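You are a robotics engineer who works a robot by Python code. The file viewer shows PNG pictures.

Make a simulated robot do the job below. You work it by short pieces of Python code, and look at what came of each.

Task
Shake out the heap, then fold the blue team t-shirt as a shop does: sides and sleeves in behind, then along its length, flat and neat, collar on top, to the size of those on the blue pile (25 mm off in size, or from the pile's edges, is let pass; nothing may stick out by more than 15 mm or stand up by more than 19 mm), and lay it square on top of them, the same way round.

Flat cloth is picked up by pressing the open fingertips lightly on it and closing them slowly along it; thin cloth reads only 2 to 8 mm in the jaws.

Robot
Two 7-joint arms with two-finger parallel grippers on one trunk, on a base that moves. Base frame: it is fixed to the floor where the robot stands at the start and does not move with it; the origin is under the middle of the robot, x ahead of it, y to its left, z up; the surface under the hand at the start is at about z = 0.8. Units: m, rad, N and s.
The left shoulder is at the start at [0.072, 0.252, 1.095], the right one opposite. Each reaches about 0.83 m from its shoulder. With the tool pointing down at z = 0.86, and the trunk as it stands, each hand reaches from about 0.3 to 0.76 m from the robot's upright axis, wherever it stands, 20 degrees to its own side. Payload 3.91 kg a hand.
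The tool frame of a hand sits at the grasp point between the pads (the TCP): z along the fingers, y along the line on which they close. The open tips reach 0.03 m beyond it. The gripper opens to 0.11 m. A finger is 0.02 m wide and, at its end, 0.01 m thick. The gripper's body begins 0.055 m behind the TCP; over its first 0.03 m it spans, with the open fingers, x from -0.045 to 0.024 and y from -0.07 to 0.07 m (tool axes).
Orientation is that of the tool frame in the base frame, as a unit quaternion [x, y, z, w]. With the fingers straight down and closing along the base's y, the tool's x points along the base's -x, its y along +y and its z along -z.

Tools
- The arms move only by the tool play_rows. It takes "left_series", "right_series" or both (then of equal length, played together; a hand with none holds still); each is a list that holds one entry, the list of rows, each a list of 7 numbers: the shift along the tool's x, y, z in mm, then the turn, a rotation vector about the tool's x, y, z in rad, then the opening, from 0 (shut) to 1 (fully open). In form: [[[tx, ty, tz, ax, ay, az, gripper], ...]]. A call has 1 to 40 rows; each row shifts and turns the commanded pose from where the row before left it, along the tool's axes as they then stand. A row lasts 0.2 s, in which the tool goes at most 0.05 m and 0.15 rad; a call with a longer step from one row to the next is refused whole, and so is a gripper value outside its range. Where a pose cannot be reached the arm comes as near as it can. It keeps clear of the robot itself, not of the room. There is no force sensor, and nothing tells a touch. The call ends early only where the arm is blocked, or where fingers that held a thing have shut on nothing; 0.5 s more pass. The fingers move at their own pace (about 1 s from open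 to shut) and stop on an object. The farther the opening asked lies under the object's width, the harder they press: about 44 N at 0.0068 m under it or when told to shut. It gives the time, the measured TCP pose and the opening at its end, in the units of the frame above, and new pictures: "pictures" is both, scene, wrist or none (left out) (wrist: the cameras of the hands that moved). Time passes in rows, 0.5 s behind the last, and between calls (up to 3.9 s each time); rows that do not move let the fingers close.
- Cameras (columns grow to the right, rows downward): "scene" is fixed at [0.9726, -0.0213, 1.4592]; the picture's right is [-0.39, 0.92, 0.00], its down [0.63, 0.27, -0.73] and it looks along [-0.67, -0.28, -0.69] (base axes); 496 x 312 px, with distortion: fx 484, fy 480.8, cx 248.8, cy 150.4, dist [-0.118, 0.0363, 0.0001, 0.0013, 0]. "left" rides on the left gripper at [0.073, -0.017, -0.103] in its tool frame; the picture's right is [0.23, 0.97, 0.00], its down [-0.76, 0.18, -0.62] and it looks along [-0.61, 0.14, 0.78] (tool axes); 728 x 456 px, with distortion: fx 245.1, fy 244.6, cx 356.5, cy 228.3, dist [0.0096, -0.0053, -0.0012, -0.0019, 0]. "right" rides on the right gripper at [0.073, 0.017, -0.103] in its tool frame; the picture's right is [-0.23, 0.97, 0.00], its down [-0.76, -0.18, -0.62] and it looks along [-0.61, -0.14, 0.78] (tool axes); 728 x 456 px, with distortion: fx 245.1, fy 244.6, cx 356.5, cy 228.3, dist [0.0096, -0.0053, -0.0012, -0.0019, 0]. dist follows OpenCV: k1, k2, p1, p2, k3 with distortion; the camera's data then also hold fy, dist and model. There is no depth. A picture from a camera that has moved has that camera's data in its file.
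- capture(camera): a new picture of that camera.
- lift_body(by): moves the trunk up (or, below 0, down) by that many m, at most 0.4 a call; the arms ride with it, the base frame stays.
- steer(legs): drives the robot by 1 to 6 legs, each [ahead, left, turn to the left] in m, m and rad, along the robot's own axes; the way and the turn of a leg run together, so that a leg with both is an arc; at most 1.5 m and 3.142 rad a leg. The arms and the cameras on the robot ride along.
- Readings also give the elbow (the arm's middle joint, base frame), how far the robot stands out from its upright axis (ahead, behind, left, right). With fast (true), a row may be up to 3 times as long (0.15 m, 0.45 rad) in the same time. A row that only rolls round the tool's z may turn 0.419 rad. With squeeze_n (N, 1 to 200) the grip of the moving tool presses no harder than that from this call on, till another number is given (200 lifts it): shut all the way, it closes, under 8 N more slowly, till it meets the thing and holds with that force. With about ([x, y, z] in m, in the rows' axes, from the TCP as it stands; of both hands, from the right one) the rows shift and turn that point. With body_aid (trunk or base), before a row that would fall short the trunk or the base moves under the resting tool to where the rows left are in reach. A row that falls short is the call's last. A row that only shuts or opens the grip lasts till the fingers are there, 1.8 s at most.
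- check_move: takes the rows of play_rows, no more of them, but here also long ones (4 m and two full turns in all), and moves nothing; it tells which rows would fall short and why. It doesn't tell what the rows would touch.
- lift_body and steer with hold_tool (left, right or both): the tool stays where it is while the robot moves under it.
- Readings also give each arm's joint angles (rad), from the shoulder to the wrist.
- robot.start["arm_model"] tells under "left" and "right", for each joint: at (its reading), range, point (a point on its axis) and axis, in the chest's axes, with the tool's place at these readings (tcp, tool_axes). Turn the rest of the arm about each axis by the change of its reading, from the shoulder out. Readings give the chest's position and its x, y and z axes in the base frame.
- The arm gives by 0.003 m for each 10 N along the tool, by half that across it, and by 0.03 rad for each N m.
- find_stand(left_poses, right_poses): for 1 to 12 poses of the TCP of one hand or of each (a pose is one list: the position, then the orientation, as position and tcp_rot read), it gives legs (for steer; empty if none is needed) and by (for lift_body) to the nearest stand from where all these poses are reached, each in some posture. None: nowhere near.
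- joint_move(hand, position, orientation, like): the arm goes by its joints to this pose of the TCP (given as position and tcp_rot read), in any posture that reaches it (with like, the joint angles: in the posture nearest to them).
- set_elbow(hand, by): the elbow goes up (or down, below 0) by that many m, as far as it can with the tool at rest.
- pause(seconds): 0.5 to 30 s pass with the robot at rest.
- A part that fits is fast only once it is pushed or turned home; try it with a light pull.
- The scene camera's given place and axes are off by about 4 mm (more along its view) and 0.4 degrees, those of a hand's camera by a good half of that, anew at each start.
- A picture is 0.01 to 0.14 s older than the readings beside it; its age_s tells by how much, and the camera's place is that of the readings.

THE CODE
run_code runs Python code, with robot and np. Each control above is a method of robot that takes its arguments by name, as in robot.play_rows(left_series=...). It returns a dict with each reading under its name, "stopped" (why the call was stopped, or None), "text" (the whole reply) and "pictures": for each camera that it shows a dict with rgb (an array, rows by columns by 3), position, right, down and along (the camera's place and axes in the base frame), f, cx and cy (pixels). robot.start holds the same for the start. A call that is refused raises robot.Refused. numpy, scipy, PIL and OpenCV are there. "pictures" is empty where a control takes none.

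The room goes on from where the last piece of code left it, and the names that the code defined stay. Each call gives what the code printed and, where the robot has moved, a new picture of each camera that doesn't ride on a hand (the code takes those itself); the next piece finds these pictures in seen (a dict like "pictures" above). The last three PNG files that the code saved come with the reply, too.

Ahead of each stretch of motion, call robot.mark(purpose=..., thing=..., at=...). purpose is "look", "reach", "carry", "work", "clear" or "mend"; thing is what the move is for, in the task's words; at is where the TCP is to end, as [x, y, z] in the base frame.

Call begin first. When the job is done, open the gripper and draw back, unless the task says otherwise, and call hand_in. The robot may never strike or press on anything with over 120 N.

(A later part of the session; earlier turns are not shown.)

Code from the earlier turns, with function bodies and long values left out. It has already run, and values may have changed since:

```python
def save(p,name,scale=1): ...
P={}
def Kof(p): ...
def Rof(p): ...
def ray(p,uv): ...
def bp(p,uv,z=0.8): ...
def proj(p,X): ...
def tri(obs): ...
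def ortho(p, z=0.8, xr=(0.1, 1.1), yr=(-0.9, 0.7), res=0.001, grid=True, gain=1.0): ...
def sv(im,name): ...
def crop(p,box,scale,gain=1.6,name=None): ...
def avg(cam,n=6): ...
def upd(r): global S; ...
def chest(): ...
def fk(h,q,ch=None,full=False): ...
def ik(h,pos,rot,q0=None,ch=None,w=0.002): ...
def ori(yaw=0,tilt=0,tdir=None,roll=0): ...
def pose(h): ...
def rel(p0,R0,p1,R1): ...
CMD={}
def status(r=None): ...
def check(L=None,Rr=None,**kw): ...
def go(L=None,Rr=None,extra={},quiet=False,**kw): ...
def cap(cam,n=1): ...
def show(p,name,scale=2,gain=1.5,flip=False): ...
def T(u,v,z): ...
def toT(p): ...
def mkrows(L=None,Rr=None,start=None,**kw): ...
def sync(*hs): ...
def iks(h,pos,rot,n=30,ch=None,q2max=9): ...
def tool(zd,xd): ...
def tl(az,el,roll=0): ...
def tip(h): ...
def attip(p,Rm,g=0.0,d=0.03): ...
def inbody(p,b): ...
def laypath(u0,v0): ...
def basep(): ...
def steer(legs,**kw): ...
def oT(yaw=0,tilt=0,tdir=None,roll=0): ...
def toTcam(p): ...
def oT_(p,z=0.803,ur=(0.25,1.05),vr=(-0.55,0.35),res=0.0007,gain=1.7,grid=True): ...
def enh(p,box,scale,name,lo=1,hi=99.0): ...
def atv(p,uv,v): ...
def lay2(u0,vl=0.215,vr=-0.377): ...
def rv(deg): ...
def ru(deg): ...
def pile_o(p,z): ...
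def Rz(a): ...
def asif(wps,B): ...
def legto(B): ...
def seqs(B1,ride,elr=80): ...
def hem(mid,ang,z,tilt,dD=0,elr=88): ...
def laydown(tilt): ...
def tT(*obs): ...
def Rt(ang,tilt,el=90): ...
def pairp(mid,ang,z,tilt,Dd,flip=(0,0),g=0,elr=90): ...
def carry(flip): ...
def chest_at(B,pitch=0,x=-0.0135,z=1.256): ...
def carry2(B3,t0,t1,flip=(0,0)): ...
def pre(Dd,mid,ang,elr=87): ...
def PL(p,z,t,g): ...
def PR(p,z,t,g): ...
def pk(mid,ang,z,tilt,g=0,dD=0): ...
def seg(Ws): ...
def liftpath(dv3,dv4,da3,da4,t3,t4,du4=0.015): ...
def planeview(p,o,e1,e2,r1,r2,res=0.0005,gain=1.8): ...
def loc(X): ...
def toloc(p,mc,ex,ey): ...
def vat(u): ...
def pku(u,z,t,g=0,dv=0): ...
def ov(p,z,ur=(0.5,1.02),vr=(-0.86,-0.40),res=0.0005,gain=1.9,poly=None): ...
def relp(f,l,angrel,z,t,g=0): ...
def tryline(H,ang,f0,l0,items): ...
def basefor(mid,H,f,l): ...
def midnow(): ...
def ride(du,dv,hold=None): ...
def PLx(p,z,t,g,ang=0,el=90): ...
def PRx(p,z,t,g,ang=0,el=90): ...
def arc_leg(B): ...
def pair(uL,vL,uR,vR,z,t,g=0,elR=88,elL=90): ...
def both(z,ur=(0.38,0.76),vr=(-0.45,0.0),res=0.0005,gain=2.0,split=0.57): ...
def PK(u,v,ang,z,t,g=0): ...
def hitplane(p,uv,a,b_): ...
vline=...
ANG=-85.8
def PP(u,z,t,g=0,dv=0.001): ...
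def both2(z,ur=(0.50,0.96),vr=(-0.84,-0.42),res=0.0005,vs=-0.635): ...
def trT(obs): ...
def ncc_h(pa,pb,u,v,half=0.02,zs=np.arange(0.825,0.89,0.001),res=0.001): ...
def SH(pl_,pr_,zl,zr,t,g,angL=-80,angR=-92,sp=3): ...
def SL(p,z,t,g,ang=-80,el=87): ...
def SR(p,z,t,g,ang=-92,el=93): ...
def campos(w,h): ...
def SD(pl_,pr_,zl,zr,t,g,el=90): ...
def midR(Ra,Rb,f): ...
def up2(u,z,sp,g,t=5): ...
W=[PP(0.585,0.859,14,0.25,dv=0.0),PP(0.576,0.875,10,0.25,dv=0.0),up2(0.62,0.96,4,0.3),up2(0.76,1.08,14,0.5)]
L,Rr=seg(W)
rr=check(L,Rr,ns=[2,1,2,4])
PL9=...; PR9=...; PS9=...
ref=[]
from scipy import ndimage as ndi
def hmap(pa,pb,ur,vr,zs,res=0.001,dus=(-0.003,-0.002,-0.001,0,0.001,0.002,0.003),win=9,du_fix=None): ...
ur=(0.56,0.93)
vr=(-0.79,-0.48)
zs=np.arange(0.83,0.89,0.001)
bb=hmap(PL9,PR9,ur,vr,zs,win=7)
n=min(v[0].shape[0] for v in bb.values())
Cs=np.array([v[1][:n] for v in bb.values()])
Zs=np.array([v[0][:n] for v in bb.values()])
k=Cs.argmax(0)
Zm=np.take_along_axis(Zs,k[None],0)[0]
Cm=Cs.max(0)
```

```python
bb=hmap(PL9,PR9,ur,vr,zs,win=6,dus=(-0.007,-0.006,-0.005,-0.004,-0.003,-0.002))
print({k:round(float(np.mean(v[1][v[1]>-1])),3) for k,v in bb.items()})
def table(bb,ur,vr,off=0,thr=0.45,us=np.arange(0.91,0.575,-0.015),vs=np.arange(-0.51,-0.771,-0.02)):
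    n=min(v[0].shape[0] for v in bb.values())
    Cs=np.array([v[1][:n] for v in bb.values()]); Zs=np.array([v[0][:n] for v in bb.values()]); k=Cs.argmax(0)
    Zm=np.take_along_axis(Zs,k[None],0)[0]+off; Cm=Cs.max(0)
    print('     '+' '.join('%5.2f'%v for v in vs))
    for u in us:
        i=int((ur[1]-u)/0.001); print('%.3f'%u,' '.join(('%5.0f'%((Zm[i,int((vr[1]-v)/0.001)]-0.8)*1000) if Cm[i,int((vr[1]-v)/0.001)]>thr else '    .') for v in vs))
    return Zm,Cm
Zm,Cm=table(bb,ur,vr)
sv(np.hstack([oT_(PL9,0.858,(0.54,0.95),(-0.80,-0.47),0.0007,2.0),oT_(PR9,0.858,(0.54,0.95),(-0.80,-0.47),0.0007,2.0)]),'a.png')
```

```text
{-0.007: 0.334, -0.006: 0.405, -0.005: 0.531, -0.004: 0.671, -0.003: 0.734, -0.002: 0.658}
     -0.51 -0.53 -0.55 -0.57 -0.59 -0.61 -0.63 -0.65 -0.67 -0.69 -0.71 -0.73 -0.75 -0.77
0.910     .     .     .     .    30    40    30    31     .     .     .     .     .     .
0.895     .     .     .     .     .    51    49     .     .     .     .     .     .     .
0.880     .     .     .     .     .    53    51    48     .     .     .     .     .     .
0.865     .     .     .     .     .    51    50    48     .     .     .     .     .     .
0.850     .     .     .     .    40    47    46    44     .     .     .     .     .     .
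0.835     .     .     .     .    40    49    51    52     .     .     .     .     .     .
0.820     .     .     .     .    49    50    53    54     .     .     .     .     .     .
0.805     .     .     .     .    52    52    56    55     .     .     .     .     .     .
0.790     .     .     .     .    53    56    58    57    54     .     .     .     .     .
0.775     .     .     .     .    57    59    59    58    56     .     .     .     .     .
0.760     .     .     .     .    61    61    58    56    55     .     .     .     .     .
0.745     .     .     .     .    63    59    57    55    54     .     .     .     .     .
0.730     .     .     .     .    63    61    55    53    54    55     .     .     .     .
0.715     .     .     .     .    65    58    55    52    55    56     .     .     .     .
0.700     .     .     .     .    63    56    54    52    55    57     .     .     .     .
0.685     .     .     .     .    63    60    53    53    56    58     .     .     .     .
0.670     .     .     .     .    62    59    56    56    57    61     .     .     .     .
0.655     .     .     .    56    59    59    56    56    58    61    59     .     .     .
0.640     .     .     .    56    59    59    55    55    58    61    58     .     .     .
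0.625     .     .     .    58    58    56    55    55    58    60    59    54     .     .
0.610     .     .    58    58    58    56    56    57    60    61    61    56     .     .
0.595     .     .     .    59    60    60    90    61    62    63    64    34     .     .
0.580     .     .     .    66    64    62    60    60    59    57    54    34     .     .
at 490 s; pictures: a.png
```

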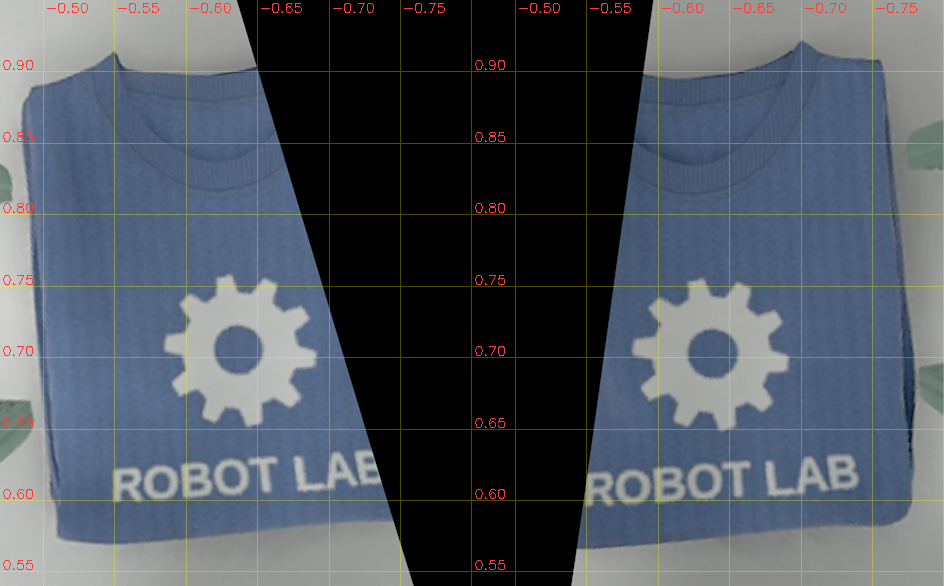

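```python
W=[up2(0.62,1.08,14,0.6,22)]
robot.mark(purpose="clear",thing="folded blue t-shirt",at=[float(x) for x in W[-1][1][0]])
L,Rr=seg(W); rr=check(L,Rr,ns=[5])
if 'short' not in rr['text']:
    r=go(L,Rr,ns=[5])
    cap('left',10);cap('right',10)
    PL10,PR10=P['left'],P['right']
    sv(both2(0.858,ur=(0.52,0.98)),'a.png')
    show(PL10,'b.png',1.6,2.0); show(PR10,'c.png',1.6,2.0)
    def hmap2(pa,pb,ur,vr,zs,dvs,res=0.001,win=6):
        def prep(p,z,dv=0):
            a=oT_(p,z,ur,(vr[0]+dv,vr[1]+dv+1e-9),res,1.0,False).astype(float); m=a.sum(2)>20
            g=np.log(a.mean(2)+5); g=ndi.gaussian_filter(g,0.9)-ndi.gaussian_filter(g,4); g=g/np.sqrt(ndi.gaussian_filter(g*g,5)+1e-6); return g*m,m
        best={}
        for dv in dvs:
            C=[]
            for z in zs:
                a,ma=prep(pa,z); b_,mb=prep(pb,z,dv); n=min(a.shape[1],b_.shape[1],309); a,b_,ma,mb=a[:,:n],b_[:,:n],ma[:,:n],mb[:,:n]
                c=ndi.gaussian_filter(a*b_,win)/np.sqrt(ndi.gaussian_filter(a*a,win)*ndi.gaussian_filter(b_*b_,win)+1e-9); c[~(ma&mb)]=-1; C.append(c)
            C=np.array(C); best[dv]=(zs[C.argmax(0)],C.max(0))
        return best
    for pa,pb in [(PL9,PL10),(PR9,PR10)]:
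        bb=hmap2(pa,pb,ur,vr,zs,(-0.003,-0.002,-0.001,0,0.001,0.002,0.003))
        print({k:round(float(np.mean(v[1][v[1]>-1])),3) for k,v in bb.items()})
        table(bb,ur,vr,vs=np.arange(-0.50,-0.771,-0.015))
```

```text
5 rows: every row is in reach
5 rows
left [0.5465, -0.5804, 1.1073] w 0.0656 q [2.61, 0.77, -1.47, 2.25, -1.35, 1.41, -0.08] elb [0.4461, -0.2291, 1.2279]  err mm [-1.   0.2  0.3] rot 0.009
right [0.5427, -0.8142, 1.1069] w 0.0658 q [2.57, 0.79, -1.42, 2.27, -1.36, 1.45, -0.07] elb [0.435, -1.1589, 1.218]  err mm [ 0.5 -1.1 -0.1] rot 0.002
t 491.8 chest [0.1998, -0.688, 1.1066] base [0.1432, -0.6894, -0.009]
{-0.003: 0.412, -0.002: 0.574, -0.001: 0.724, 0: 0.782, 0.001: 0.702, 0.002: 0.54, 0.003: 0.371}
     -0.50 -0.52 -0.53 -0.55 -0.56 -0.58 -0.59 -0.61 -0.62 -0.64 -0.65 -0.67 -0.68 -0.70 -0.71 -0.73 -0.74 -0.76 -0.77
0.910     .    61    63    61    57    59    62    61    56    53     .     .     .     .     .     .     .     .     .
0.895    69    67    64    63    58    59    62    61    57    54     .     .     .     .     .     .     .     .     .
0.880    69    66    67    68     .    67    67    65    62    61     .     .     .     .     .     .     .     .     .
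0.865     .    51    65    67    54    55    64    64    62    62     .     .     .     .     .     .     .     .     .
0.850    75    64    64    63    63    61    61    59    58    59    90     .     .     .     .     .     .     .     .
0.835    75    72    62    62    62    61    60    59    59    61    90    72     .     .     .     .     .     .     .
0.820    76    47    61    61    61    61    60    61    62    65    64    78    43     .     .     .     .     .     .
0.805    76    71    61    60    61    61    62    62    64    65    65    83    43     .     .     .     .     .     .
0.790    76    30    61    61    61    62    63    65    67    67    66    87    64     .     .     .     .     .     .
0.775    61    59    61    61    62    65    65    67    69    67    66    65    74    32     .     .     .     .     .
0.760    71    73    62    61    64    68    70    70    67    66    64    64    72    51     .     .     .     .     .
0.745    72    72    62    61    66    71    71    69    66    64    63    63    62    53     .     .     .     .     .
0.730    73    72    63    62    68    72    71    69    64    61    61    63    63     .     .     .     .     .     .
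0.715    72    71    66    63    68    71    71    70    61    61    60    63    64     .     .     .     .     .     .
0.700    71    72    66    63    66    70    70    69    61    60    59    62    64     .     .     .     .     .     .
0.685    64    72    68    63    64    68    69    67    60    60    60    63    64     .     .     .     .     .     .
0.670    34    72    68    64    62    66    68    67    63    62    62    63    65     .     .     .     .     .     .
0.655    30    71    68    64    62    62    65    65    63    62    62    64    68    45     .     .     .     .     .
0.640    60    69    68    64    62    62    64    63    61    61    61    62    66    65     .     .     .     .     .
0.625    45    65    65    62    62    63    63    61    60    60    61    62    67    67    65     .     .     .     .
0.610    45    53    62    61    62    63    63    62    62    62    64    65    67    68     .     .     .     .     .
0.595    30    77    64    63    63    63    64    63    65    64    66    65    66    66     .     .     .     .     .
0.580    30    30    51    50    51     .     .    44    45     .    42    42    41    40    41     .     .     .     .
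{-0.003: 0.579, -0.002: 0.737, -0.001: 0.803, 0: 0.726, 0.001: 0.559, 0.002: 0.389, 0.003: 0.252}
     -0.50 -0.52 -0.53 -0.55 -0.56 -0.58 -0.59 -0.61 -0.62 -0.64 -0.65 -0.67 -0.68 -0.70 -0.71 -0.73 -0.74 -0.76 -0.77
0.910     .     .     .     .     .     .     .    57    66    52    50    51    51    47    57    65    69    69    31
0.895     .     .     .     .     .     .     .    59    57    52    51    52    54    55    59    64    69    67    30
0.880     .     .     .     .     .     .     .    64    61    60    58    57    57    59    60    62    67    70    31
0.865     .     .     .     .     .     .     .    63    61    61    60    59    60    60    61    61    66    57    30
0.850     .     .     .     .     .     .     .    58    57    57    66    63    60    60    60    61    69    68    30
0.835     .     .     .     .     .     .    85    58    58    59    62    61    60    60    60    60    68    69    46
0.820     .     .     .     .     .    48    82    60    62    64    63    62    61    60    60    62    67    90    30
0.805     .     .     .     .     .    53    88    61    63    64    64    63    60    60    60    64    65    69    51
0.790     .     .     .     .     .    54    89    63    65    66    65    63    62    61    61    65    66    69    52
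0.775     .     .     .     .     .    60    90    66    68    67    66    64    63    62    63    65    66    69    52
0.760     .     .     .     .     .    66    69    69    67    67    65    64    63    63    64    66    67    68    68
0.745     .     .     .     .    32    54    71    70    66    64    63    63    63    64    66    67    66    68    70
0.730     .     .     .     .    30    55    70    70    66    61    61    62    63    65    66    66    66    68    56
0.715     .     .     .     .    30     .    71    70    62    61    60    61    63    65    66    66    65    67    59
0.700     .     .     .     .     .     .    71    70    62    61    60    61    64    65    66    67    65    66    66
0.685     .     .     .     .     .     .    70    69    60    60    60    62    64    66    67    66    64    67    55
0.670     .     .     .     .     .     .    69    68    65    62    62    63    65    68    68    64    63    65    54
0.655     .     .     .     .     .     .    66    67    64    62    63    64    67    68    66    63    63    64    52
0.640     .     .     .     .     .    40    65    66    63    62    62    63    66    67    64    63    63    63    88
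0.625     .     .     .     .     .     .    65    63    62    61    61    62    66    67    66    64    63    62    61
0.610     .     .     .     .     .    64    64    63    63    63    64    65    68    68    67    65    64    66    61
0.595     .     .     .     .     .     .    65    64    64    64    66    66    67    68    68    69     .    53    49
0.580     .     .     .     .     .     .     .     .     .    45    43    41    42    41    42    43    47    51    49
at 492 s; pictures: scene, a.png, b.png, c.png
```

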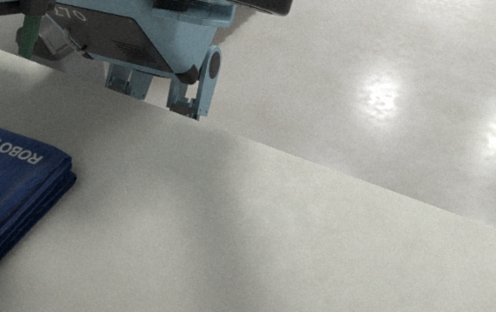

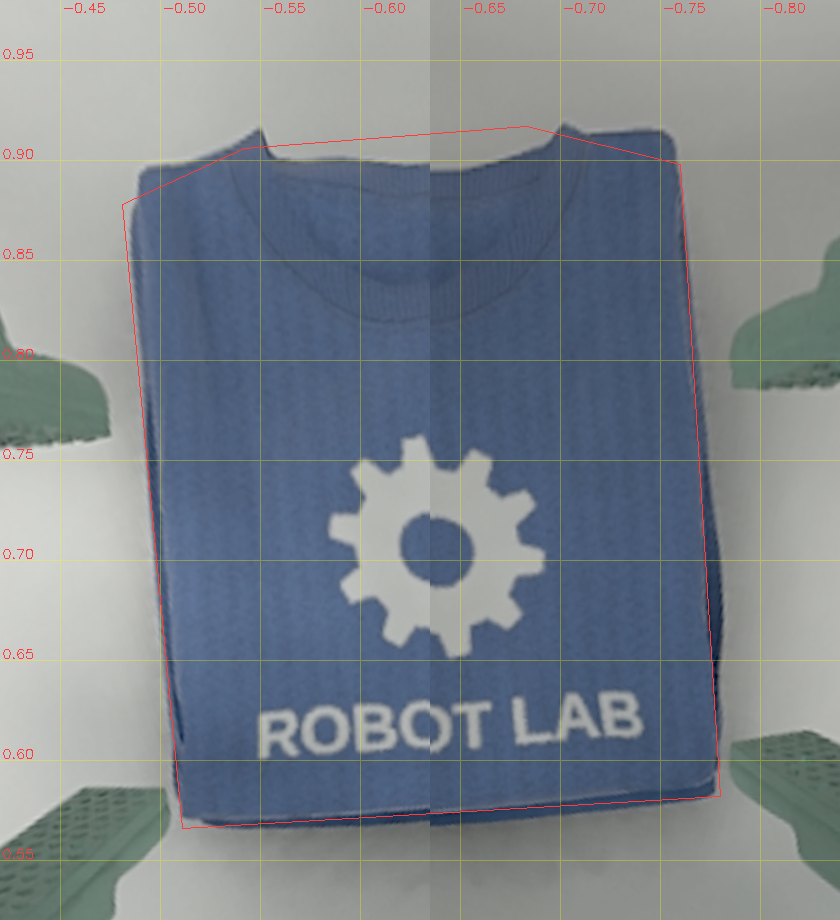

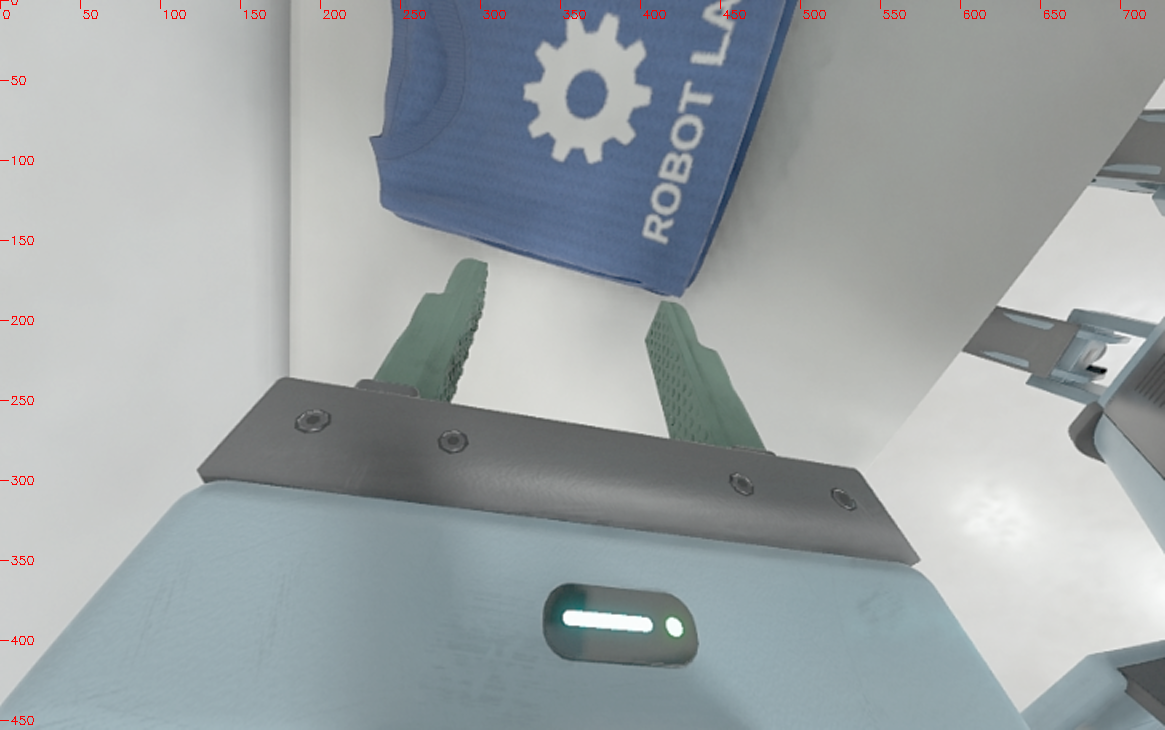

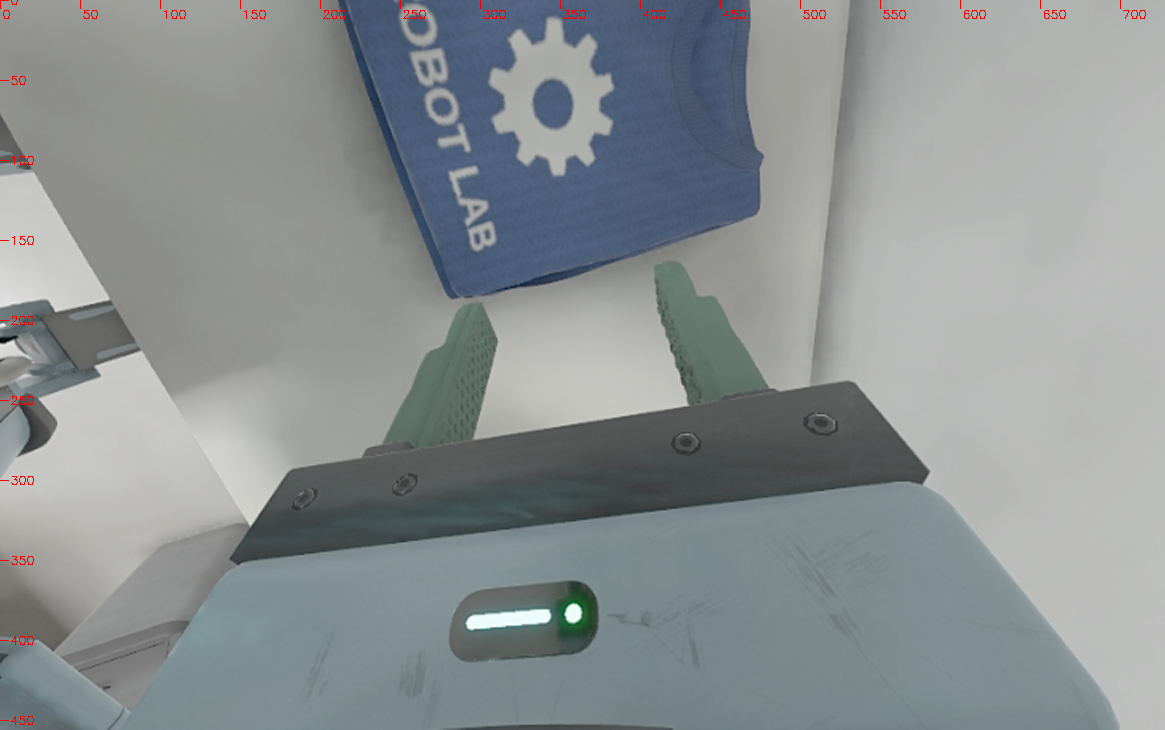

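```python
CMD['left']=pose('left'); CMD['right']=pose('right')
def vLe(u): return np.interp(u,[0.62,0.70,0.80,0.885],[-0.510,-0.503,-0.495,-0.492])-0.011
def vRe(u): return np.interp(u,[0.70,0.80,0.90],[-0.771,-0.764,-0.758])+0.011
def PAT(uL_,uR_,z,g=0.8): return PLx((uL_,vLe(uL_)),z,0,g,-86,90),PRx((uR_,vRe(uR_)),z,0,g,-86,90)
hold=((None,None,None),(None,None,None))
W=[PAT(0.80,0.83,0.90),PAT(0.80,0.83,0.848),hold,PAT(0.80,0.83,0.885),PAT(0.75,0.78,0.885),PAT(0.75,0.78,0.848),hold,PAT(0.75,0.78,0.90),up2(0.76,1.0,8,0.6)]
ns=[6,3,1,1,2,3,1,2,3]
robot.mark(purpose="work",thing="side folds of the blue t-shirt, pat flat",at=[float(x) for x in W[5][0][0]])
L,Rr=seg(W); rr=check(L,Rr,ns=ns)
if 'short' not in rr['text']:
    r=go(L,Rr,ns=ns)
    cap('left',10);cap('right',10);cap('scene',10)
    PL11,PR11,PS11=P['left'],P['right'],P['scene']
    sv(both2(0.860,ur=(0.52,0.98)),'a.png')
    sv(np.hstack([crop(PS9,(0,115,90,270),6,2.2),crop(PS11,(0,115,90,270),6,2.2)]),'c.png')
```

```text
23 rows: every row is in reach
23 rows
left [0.6964, -0.5867, 1.0306] w 0.0656 q [2.39, 0.51, -1.62, 1.58, -1.32, 1.5, -0.51] elb [0.5139, -0.304, 1.1841]  err mm [0.3 0.4 1. ] rot 0.010
right [0.6907, -0.8134, 1.0301] w 0.066 q [2.36, 0.55, -1.58, 1.62, -1.35, 1.52, -0.48] elb [0.5009, -1.0919, 1.1751]  err mm [-0.2 -0.   0.5] rot 0.006
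t 497.0 chest [0.2001, -0.688, 1.1065] base [0.1433, -0.6894, -0.009]
at 497 s; pictures: scene, a.png, c.png
```

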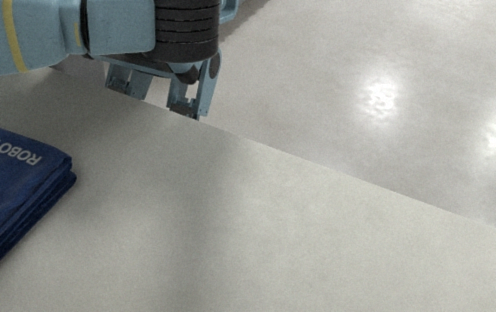

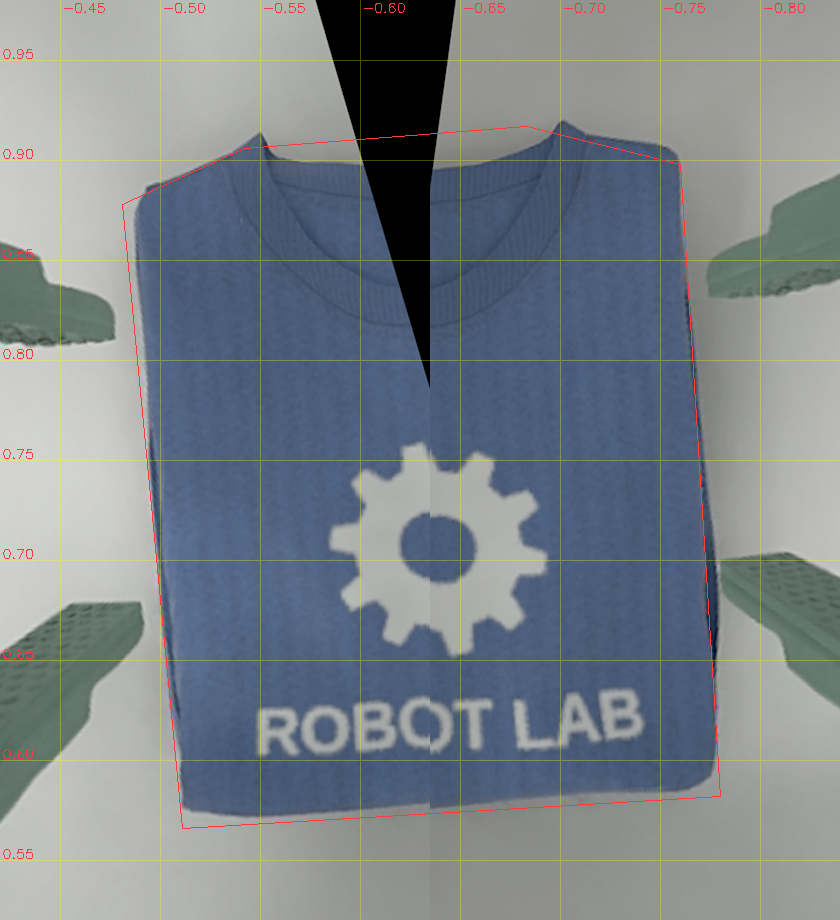

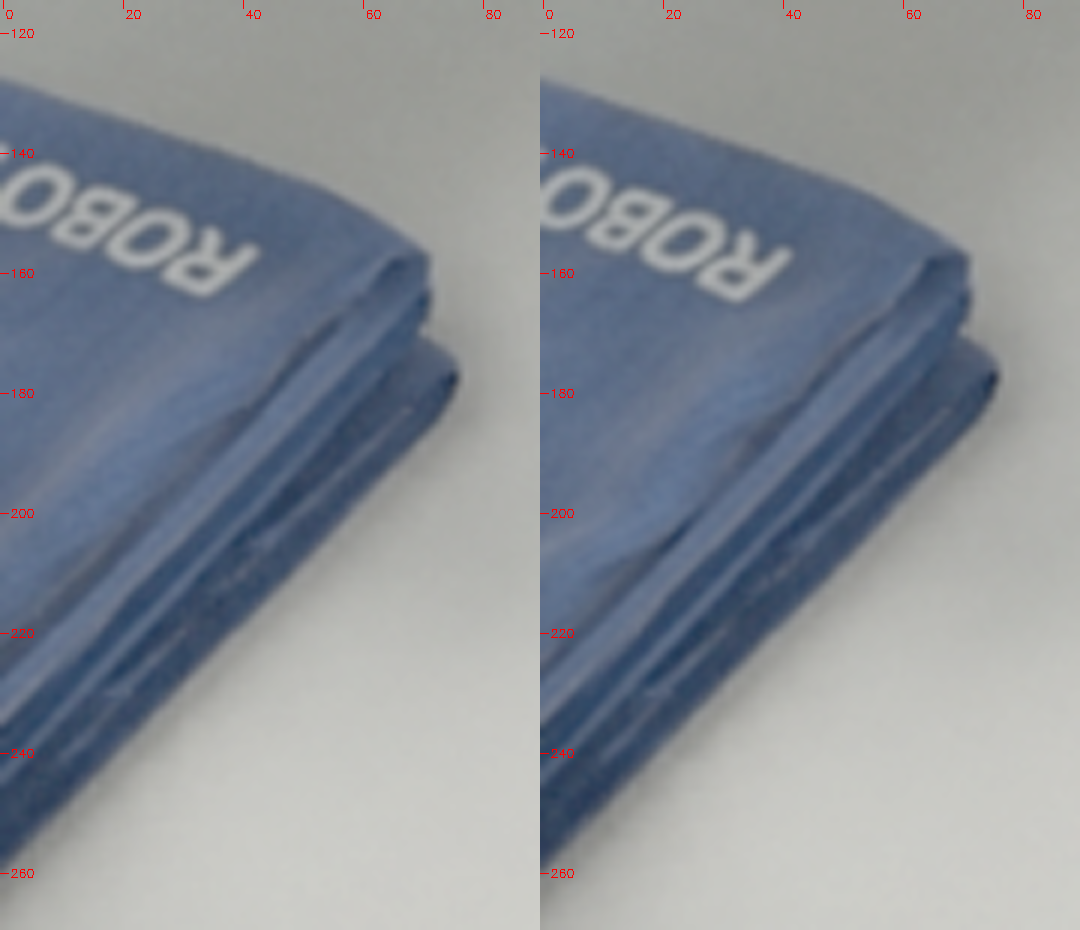

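```python
W=[up2(0.62,1.06,12,0.8,22)]
robot.mark(purpose="clear",thing="folded blue t-shirt",at=[float(x) for x in W[-1][1][0]])
L,Rr=seg(W); rr=check(L,Rr,ns=[5])
if 'short' not in rr['text']:
    r=go(L,Rr,ns=[5])
    cap('left',10);cap('right',10);cap('scene',10)
    PL12,PR12=P['left'],P['right']
    sv(both2(0.860,ur=(0.52,0.98)),'a.png')
    show(P['scene'],'b.png',2.5,1.7)
    ZZ=[]
    for pa,pb in [(PL11,PL12),(PR11,PR12)]:
        bb=hmap2(pa,pb,ur,vr,zs,(-0.003,-0.002,-0.001,0,0.001,0.002,0.003))
        print({k:round(float(np.mean(v[1][v[1]>-1])),3) for k,v in bb.items()})
        ZZ.append(table(bb,ur,vr,thr=0.55,vs=np.arange(-0.50,-0.771,-0.015)))
```

```text
5 rows: every row is in reach
5 rows
left [0.5478, -0.5817, 1.0873] w 0.0877 q [2.6, 0.74, -1.51, 2.28, -1.4, 1.41, -0.04] elb [0.4529, -0.2358, 1.2261]  err mm [ 0.4 -0.1  0.1] rot 0.004
right [0.5419, -0.8119, 1.0871] w 0.088 q [2.57, 0.77, -1.46, 2.3, -1.41, 1.45, -0.01] elb [0.4422, -1.1531, 1.216]  err mm [-0.2  0.2 -0.1] rot 0.008
t 498.7 chest [0.2004, -0.688, 1.1055] base [0.1434, -0.6894, -0.009]
{-0.003: 0.513, -0.002: 0.618, -0.001: 0.717, 0: 0.776, 0.001: 0.715, 0.002: 0.604, 0.003: 0.484}
     -0.50 -0.52 -0.53 -0.55 -0.56 -0.58 -0.59 -0.61 -0.62 -0.64 -0.65 -0.67 -0.68 -0.70 -0.71 -0.73 -0.74 -0.76 -0.77
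0.910     .    59    62    61    57    58     .     .     .     .     .     .     .     .     .     .     .     .     .
0.895    65    64    64    63    57    59    62     .     .     .     .     .     .     .     .     .     .     .     .
0.880    64    64    65    67     .    67    66     .     .     .     .     .     .     .     .     .     .     .     .
0.865    67    64    64    65    63    64    63     .     .     .     .     .     .     .     .     .     .     .     .
0.850    67    64    62    62    62    60    58     .     .     .     .     .     .     .     .     .     .     .     .
0.835    86    64    62    61    61    61    59     .     .     .     .     .     .     .     .     .     .     .     .
0.820    73    64    61    60    60    61    59    59     .     .     .     .     .     .     .     .     .     .     .
0.805    79    65    61    60    60    61    61    60     .     .     .     .     .     .     .     .     .     .     .
0.790    84    66    61    60    60    61    62    63     .     .     .     .     .     .     .     .     .     .     .
0.775    82    67    61    60    61    63    65    66    67     .     .     .     .     .     .     .     .     .     .
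0.760    68    66    61    61    64    68    69    68    66     .     .     .     .     .     .     .     .     .     .
0.745    69    67    62    61    65    70    70    68    65    61     .     .     .     .     .     .     .     .     .
0.730    80    67    62    61    68    71    70    68    62    60    59     .     .     .     .     .     .     .     .
0.715    68    65    61    61    68    71    70    68    60    60    57     .     .     .     .     .     .     .     .
0.700    66    65    61    60    63    68    69    68    60    59    59     .     .     .     .     .     .     .     .
0.685    54    90    63    60    60    66    68    66    59    59    58     .     .     .     .     .     .     .     .
0.670    36    90    66    60    59    62    66    65    61    60    61     .     .     .     .     .     .     .     .
0.655    35    69    67    62    59    60    64    64    61    61    61     .    30     .     .     .     .     .     .
0.640    65    69    67    63    61    61    62    62    60    59    60    60     .     .     .     .     .     .     .
0.625    56    65    66    61    61    62    62    60    59    59    60    60    62     .     .     .     .     .     .
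0.610    47    71    65    62    61    62    62    61    61    61    62    63     .     .     .     .     .     .     .
0.595    55    69    66    64    62    63    63    63    63     .     .     .    90     .     .     .     .     .     .
0.580    52    54    50    51     .     .     .     .     .     .     .     .    90     .     .     .     .     .     .
{-0.003: 0.519, -0.002: 0.636, -0.001: 0.751, 0: 0.793, 0.001: 0.714, 0.002: 0.592, 0.003: 0.468}
     -0.50 -0.52 -0.53 -0.55 -0.56 -0.58 -0.59 -0.61 -0.62 -0.64 -0.65 -0.67 -0.68 -0.70 -0.71 -0.73 -0.74 -0.76 -0.77
0.910     .     .     .     .     .     .     .     .     .     .    51    51    52    49    54    63    66    65    30
0.895     .     .     .     .     .     .     .     .     .     .    53    53    53    54    57    61    66    65    43
0.880     .     .     .     .     .     .     .     .     .     .    56    55    56    57    59    61    64    65    53
0.865     .     .     .     .     .     .     .     .     .     .    57    57    59    58    59    60    62    82    37
0.850     .     .     .     .     .     .     .     .     .     .    66    61    59    59    59    59    62    79    39
0.835     .     .     .     .     .     .     .     .     .     .    60    59    58    59    58    59    61    64    34
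0.820     .     .     .     .     .     .     .     .     .     .    61    60    59    58    58    59    61    81    49
0.805     .     .     .     .     .     .     .     .     .     .    62    60    59    59    58    61    62    85    62
0.790     .     .     .     .     .     .     .     .     .     .    63    61    60    59    59    63    63    90    60
0.775     .     .     .     .     .     .     .     .     .    65    65    63    61    60    61    62    63    64    73
0.760     .     .     .     .     .     .     .     .     .    64    63    62    61    61    62    64    63    63    64
0.745     .     .     .     .     .     .     .     .     .    62    61    61    61    62    64    65    62    63    75
0.730     .     .     .     .     .     .     .     .     .    59    59    60    61    63    64    64    62    64    75
0.715     .     .     .     .     .     .     .     .    59    59    58    59    62    63    64    64    62    63    76
0.700     .     .     .     .     .     .     .     .    59    58    57    58    62    63    64    64    62    62    63
0.685     .     .     .     .     .     .     .     .    55    58    58    60    61    63    65    64    61    64    76
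0.670     .     .     .     .     .     .     .     .    62    60    60    61    63    66    65    62    59    61    52
0.655     .     .     .     .     .     .     .     .    61    60    61    61    65    66    64    60    59    60    61
0.640     .     .     .     .     .     .     .     .    60    60    60    61    64    65    62    60    60    60    72
0.625     .     .     .     .     .     .     .    61    60    59    59    60    64    64    63    61    61    61    71
0.610     .     .     .     .     .     .     .    61    61    61    61    63    66    66    65    63    62    64    69
0.595     .     .     .     .     .     .     .     .    63    63    63    64    65     .     .     .     .     .    50
0.580     .     .     .     .     .     .     .    90     .     .     .     .    44    45    45    45    49    50    51
at 499 s; pictures: scene, a.png, b.png
```

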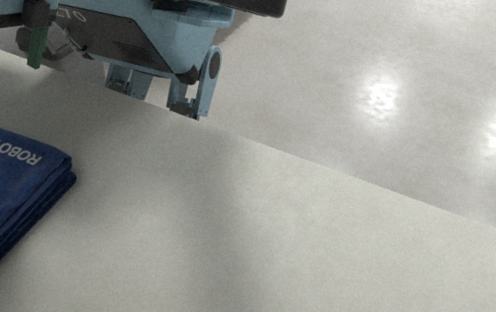

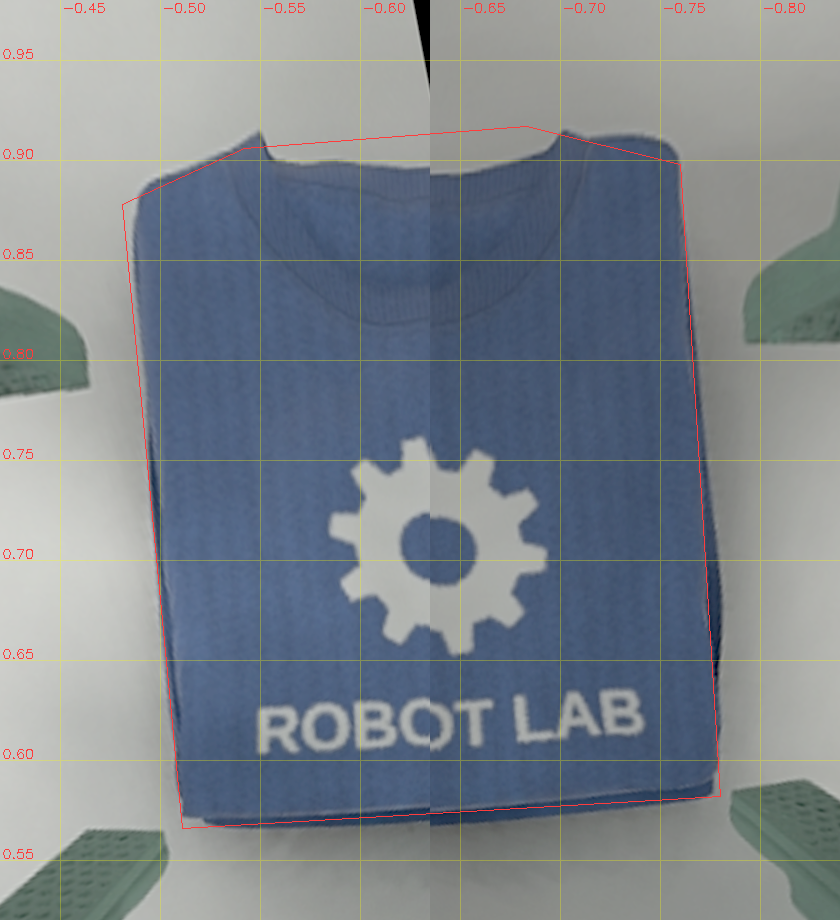

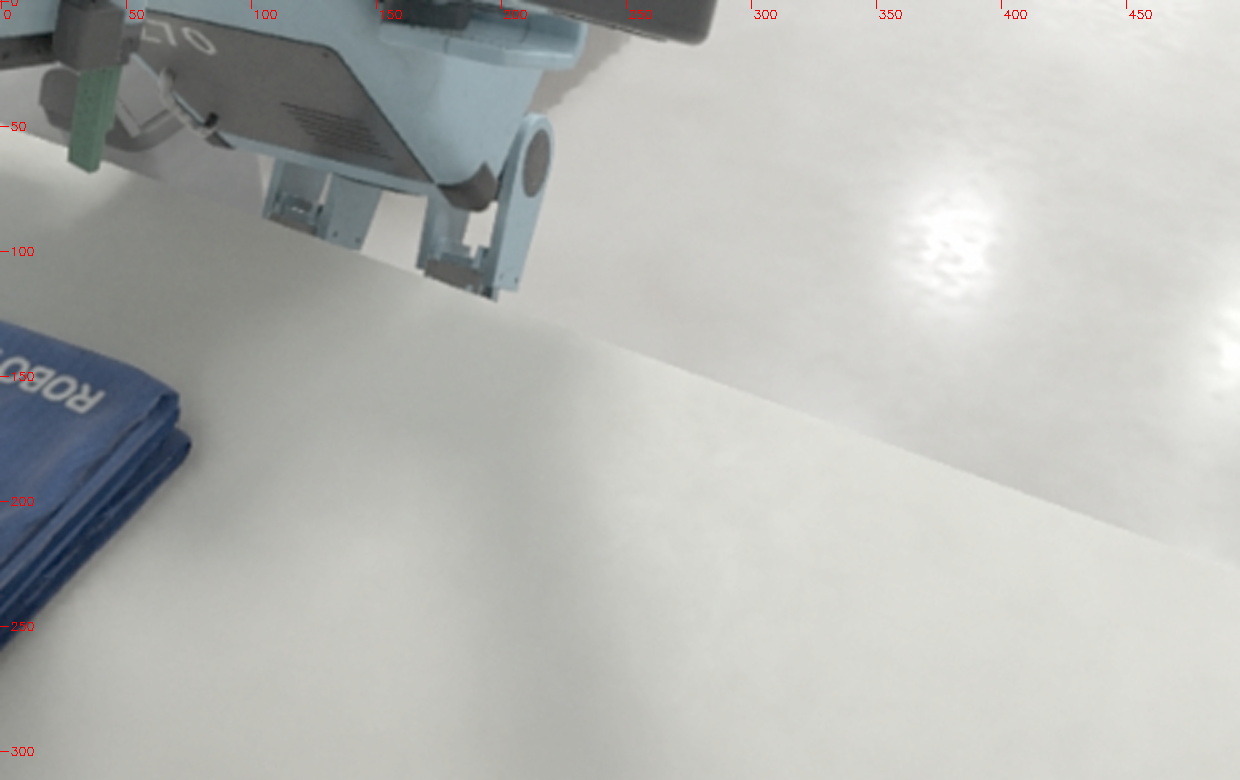

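```python
from PIL import Image
for cam in ["scene","left","right"]:
    r = robot.capture(camera=cam)
    p = r["pictures"][cam]
    im = Image.fromarray(np.asarray(p["rgb"]).astype(np.uint8))
    im = im.resize((im.width*2, im.height*2), Image.LANCZOS)
    im.save(f"final_{cam}.png")
print(r["text"][:1500])
```

```text
taken
at 499 s; pictures: final_scene.png, final_left.png, final_right.png
```

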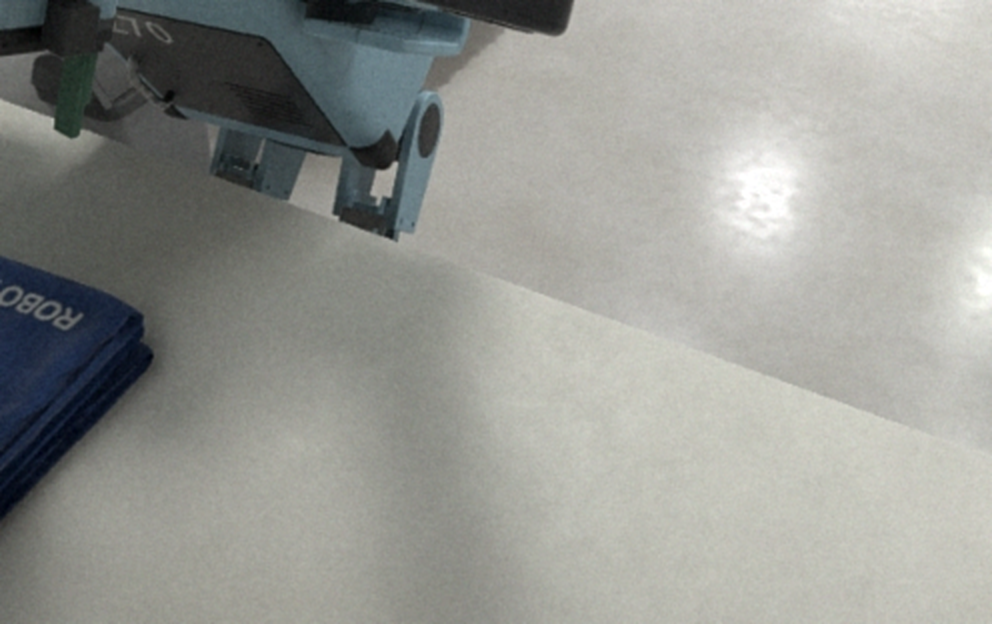

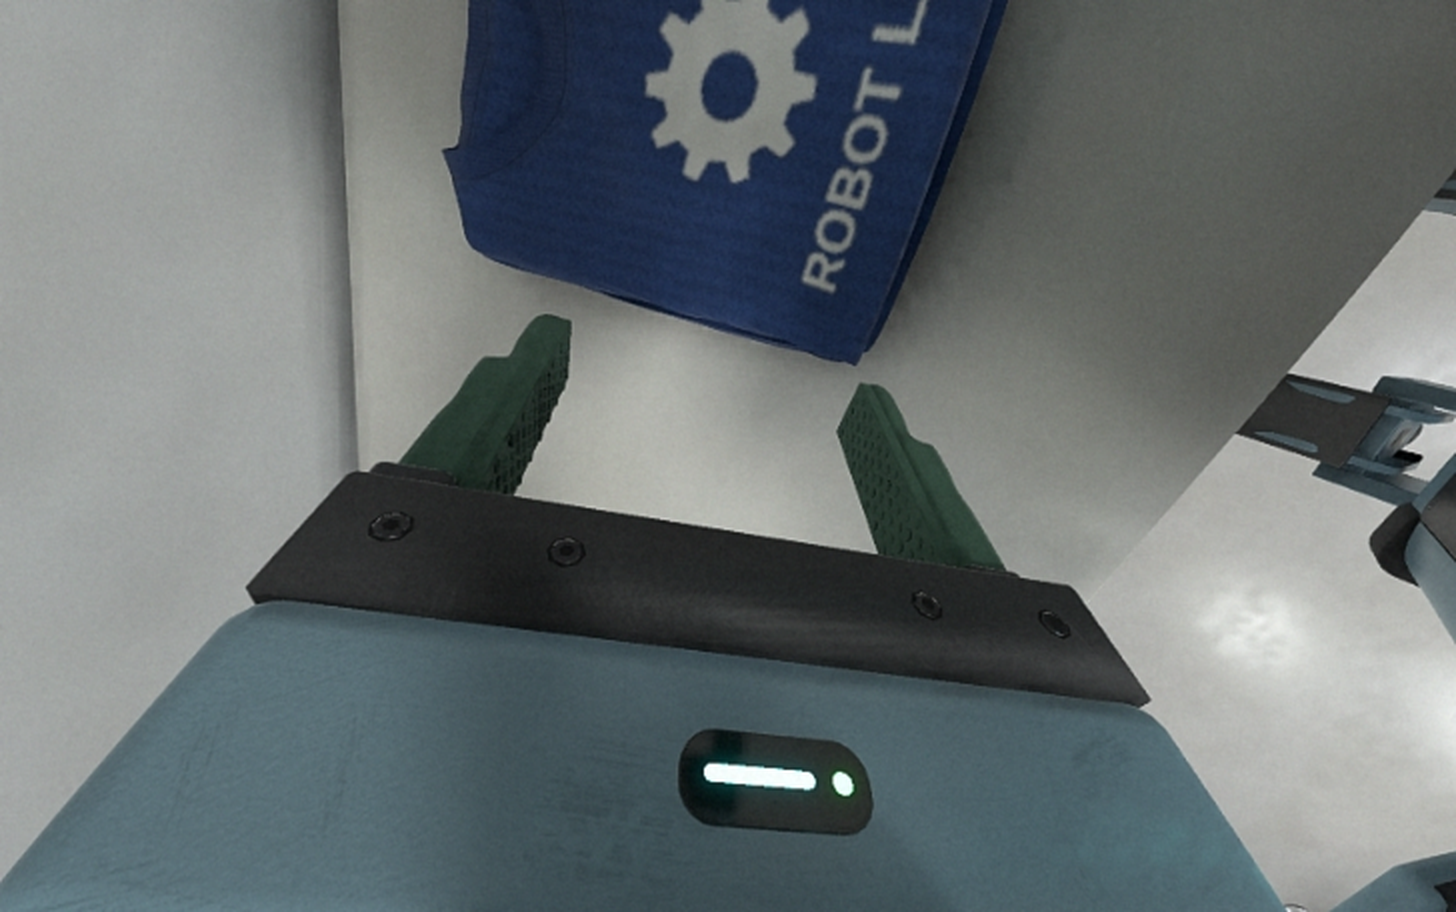

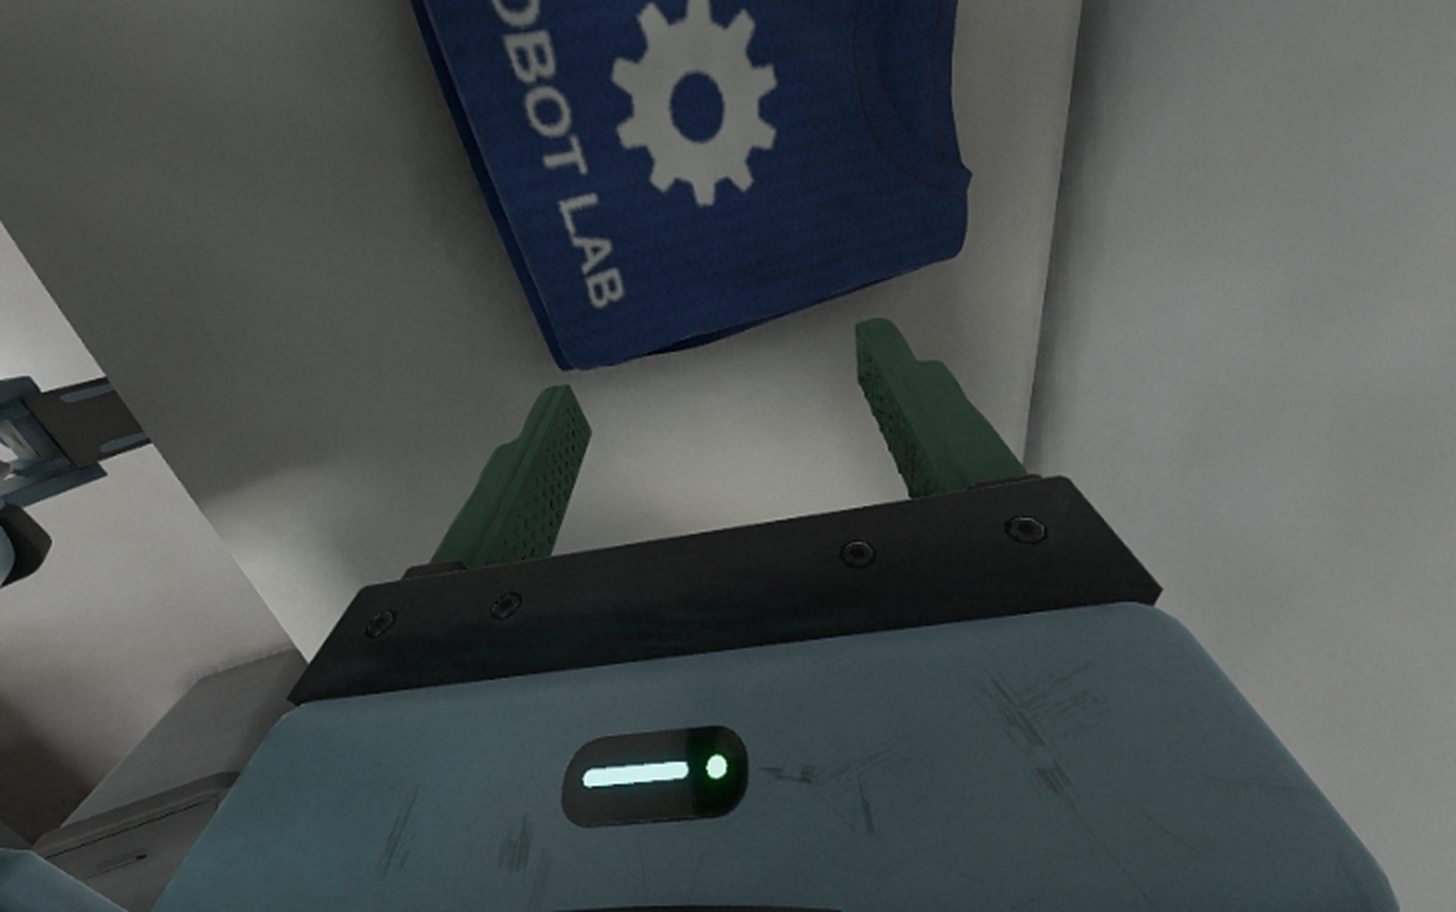

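Request:
hand_in()

```text
Handed in.
```

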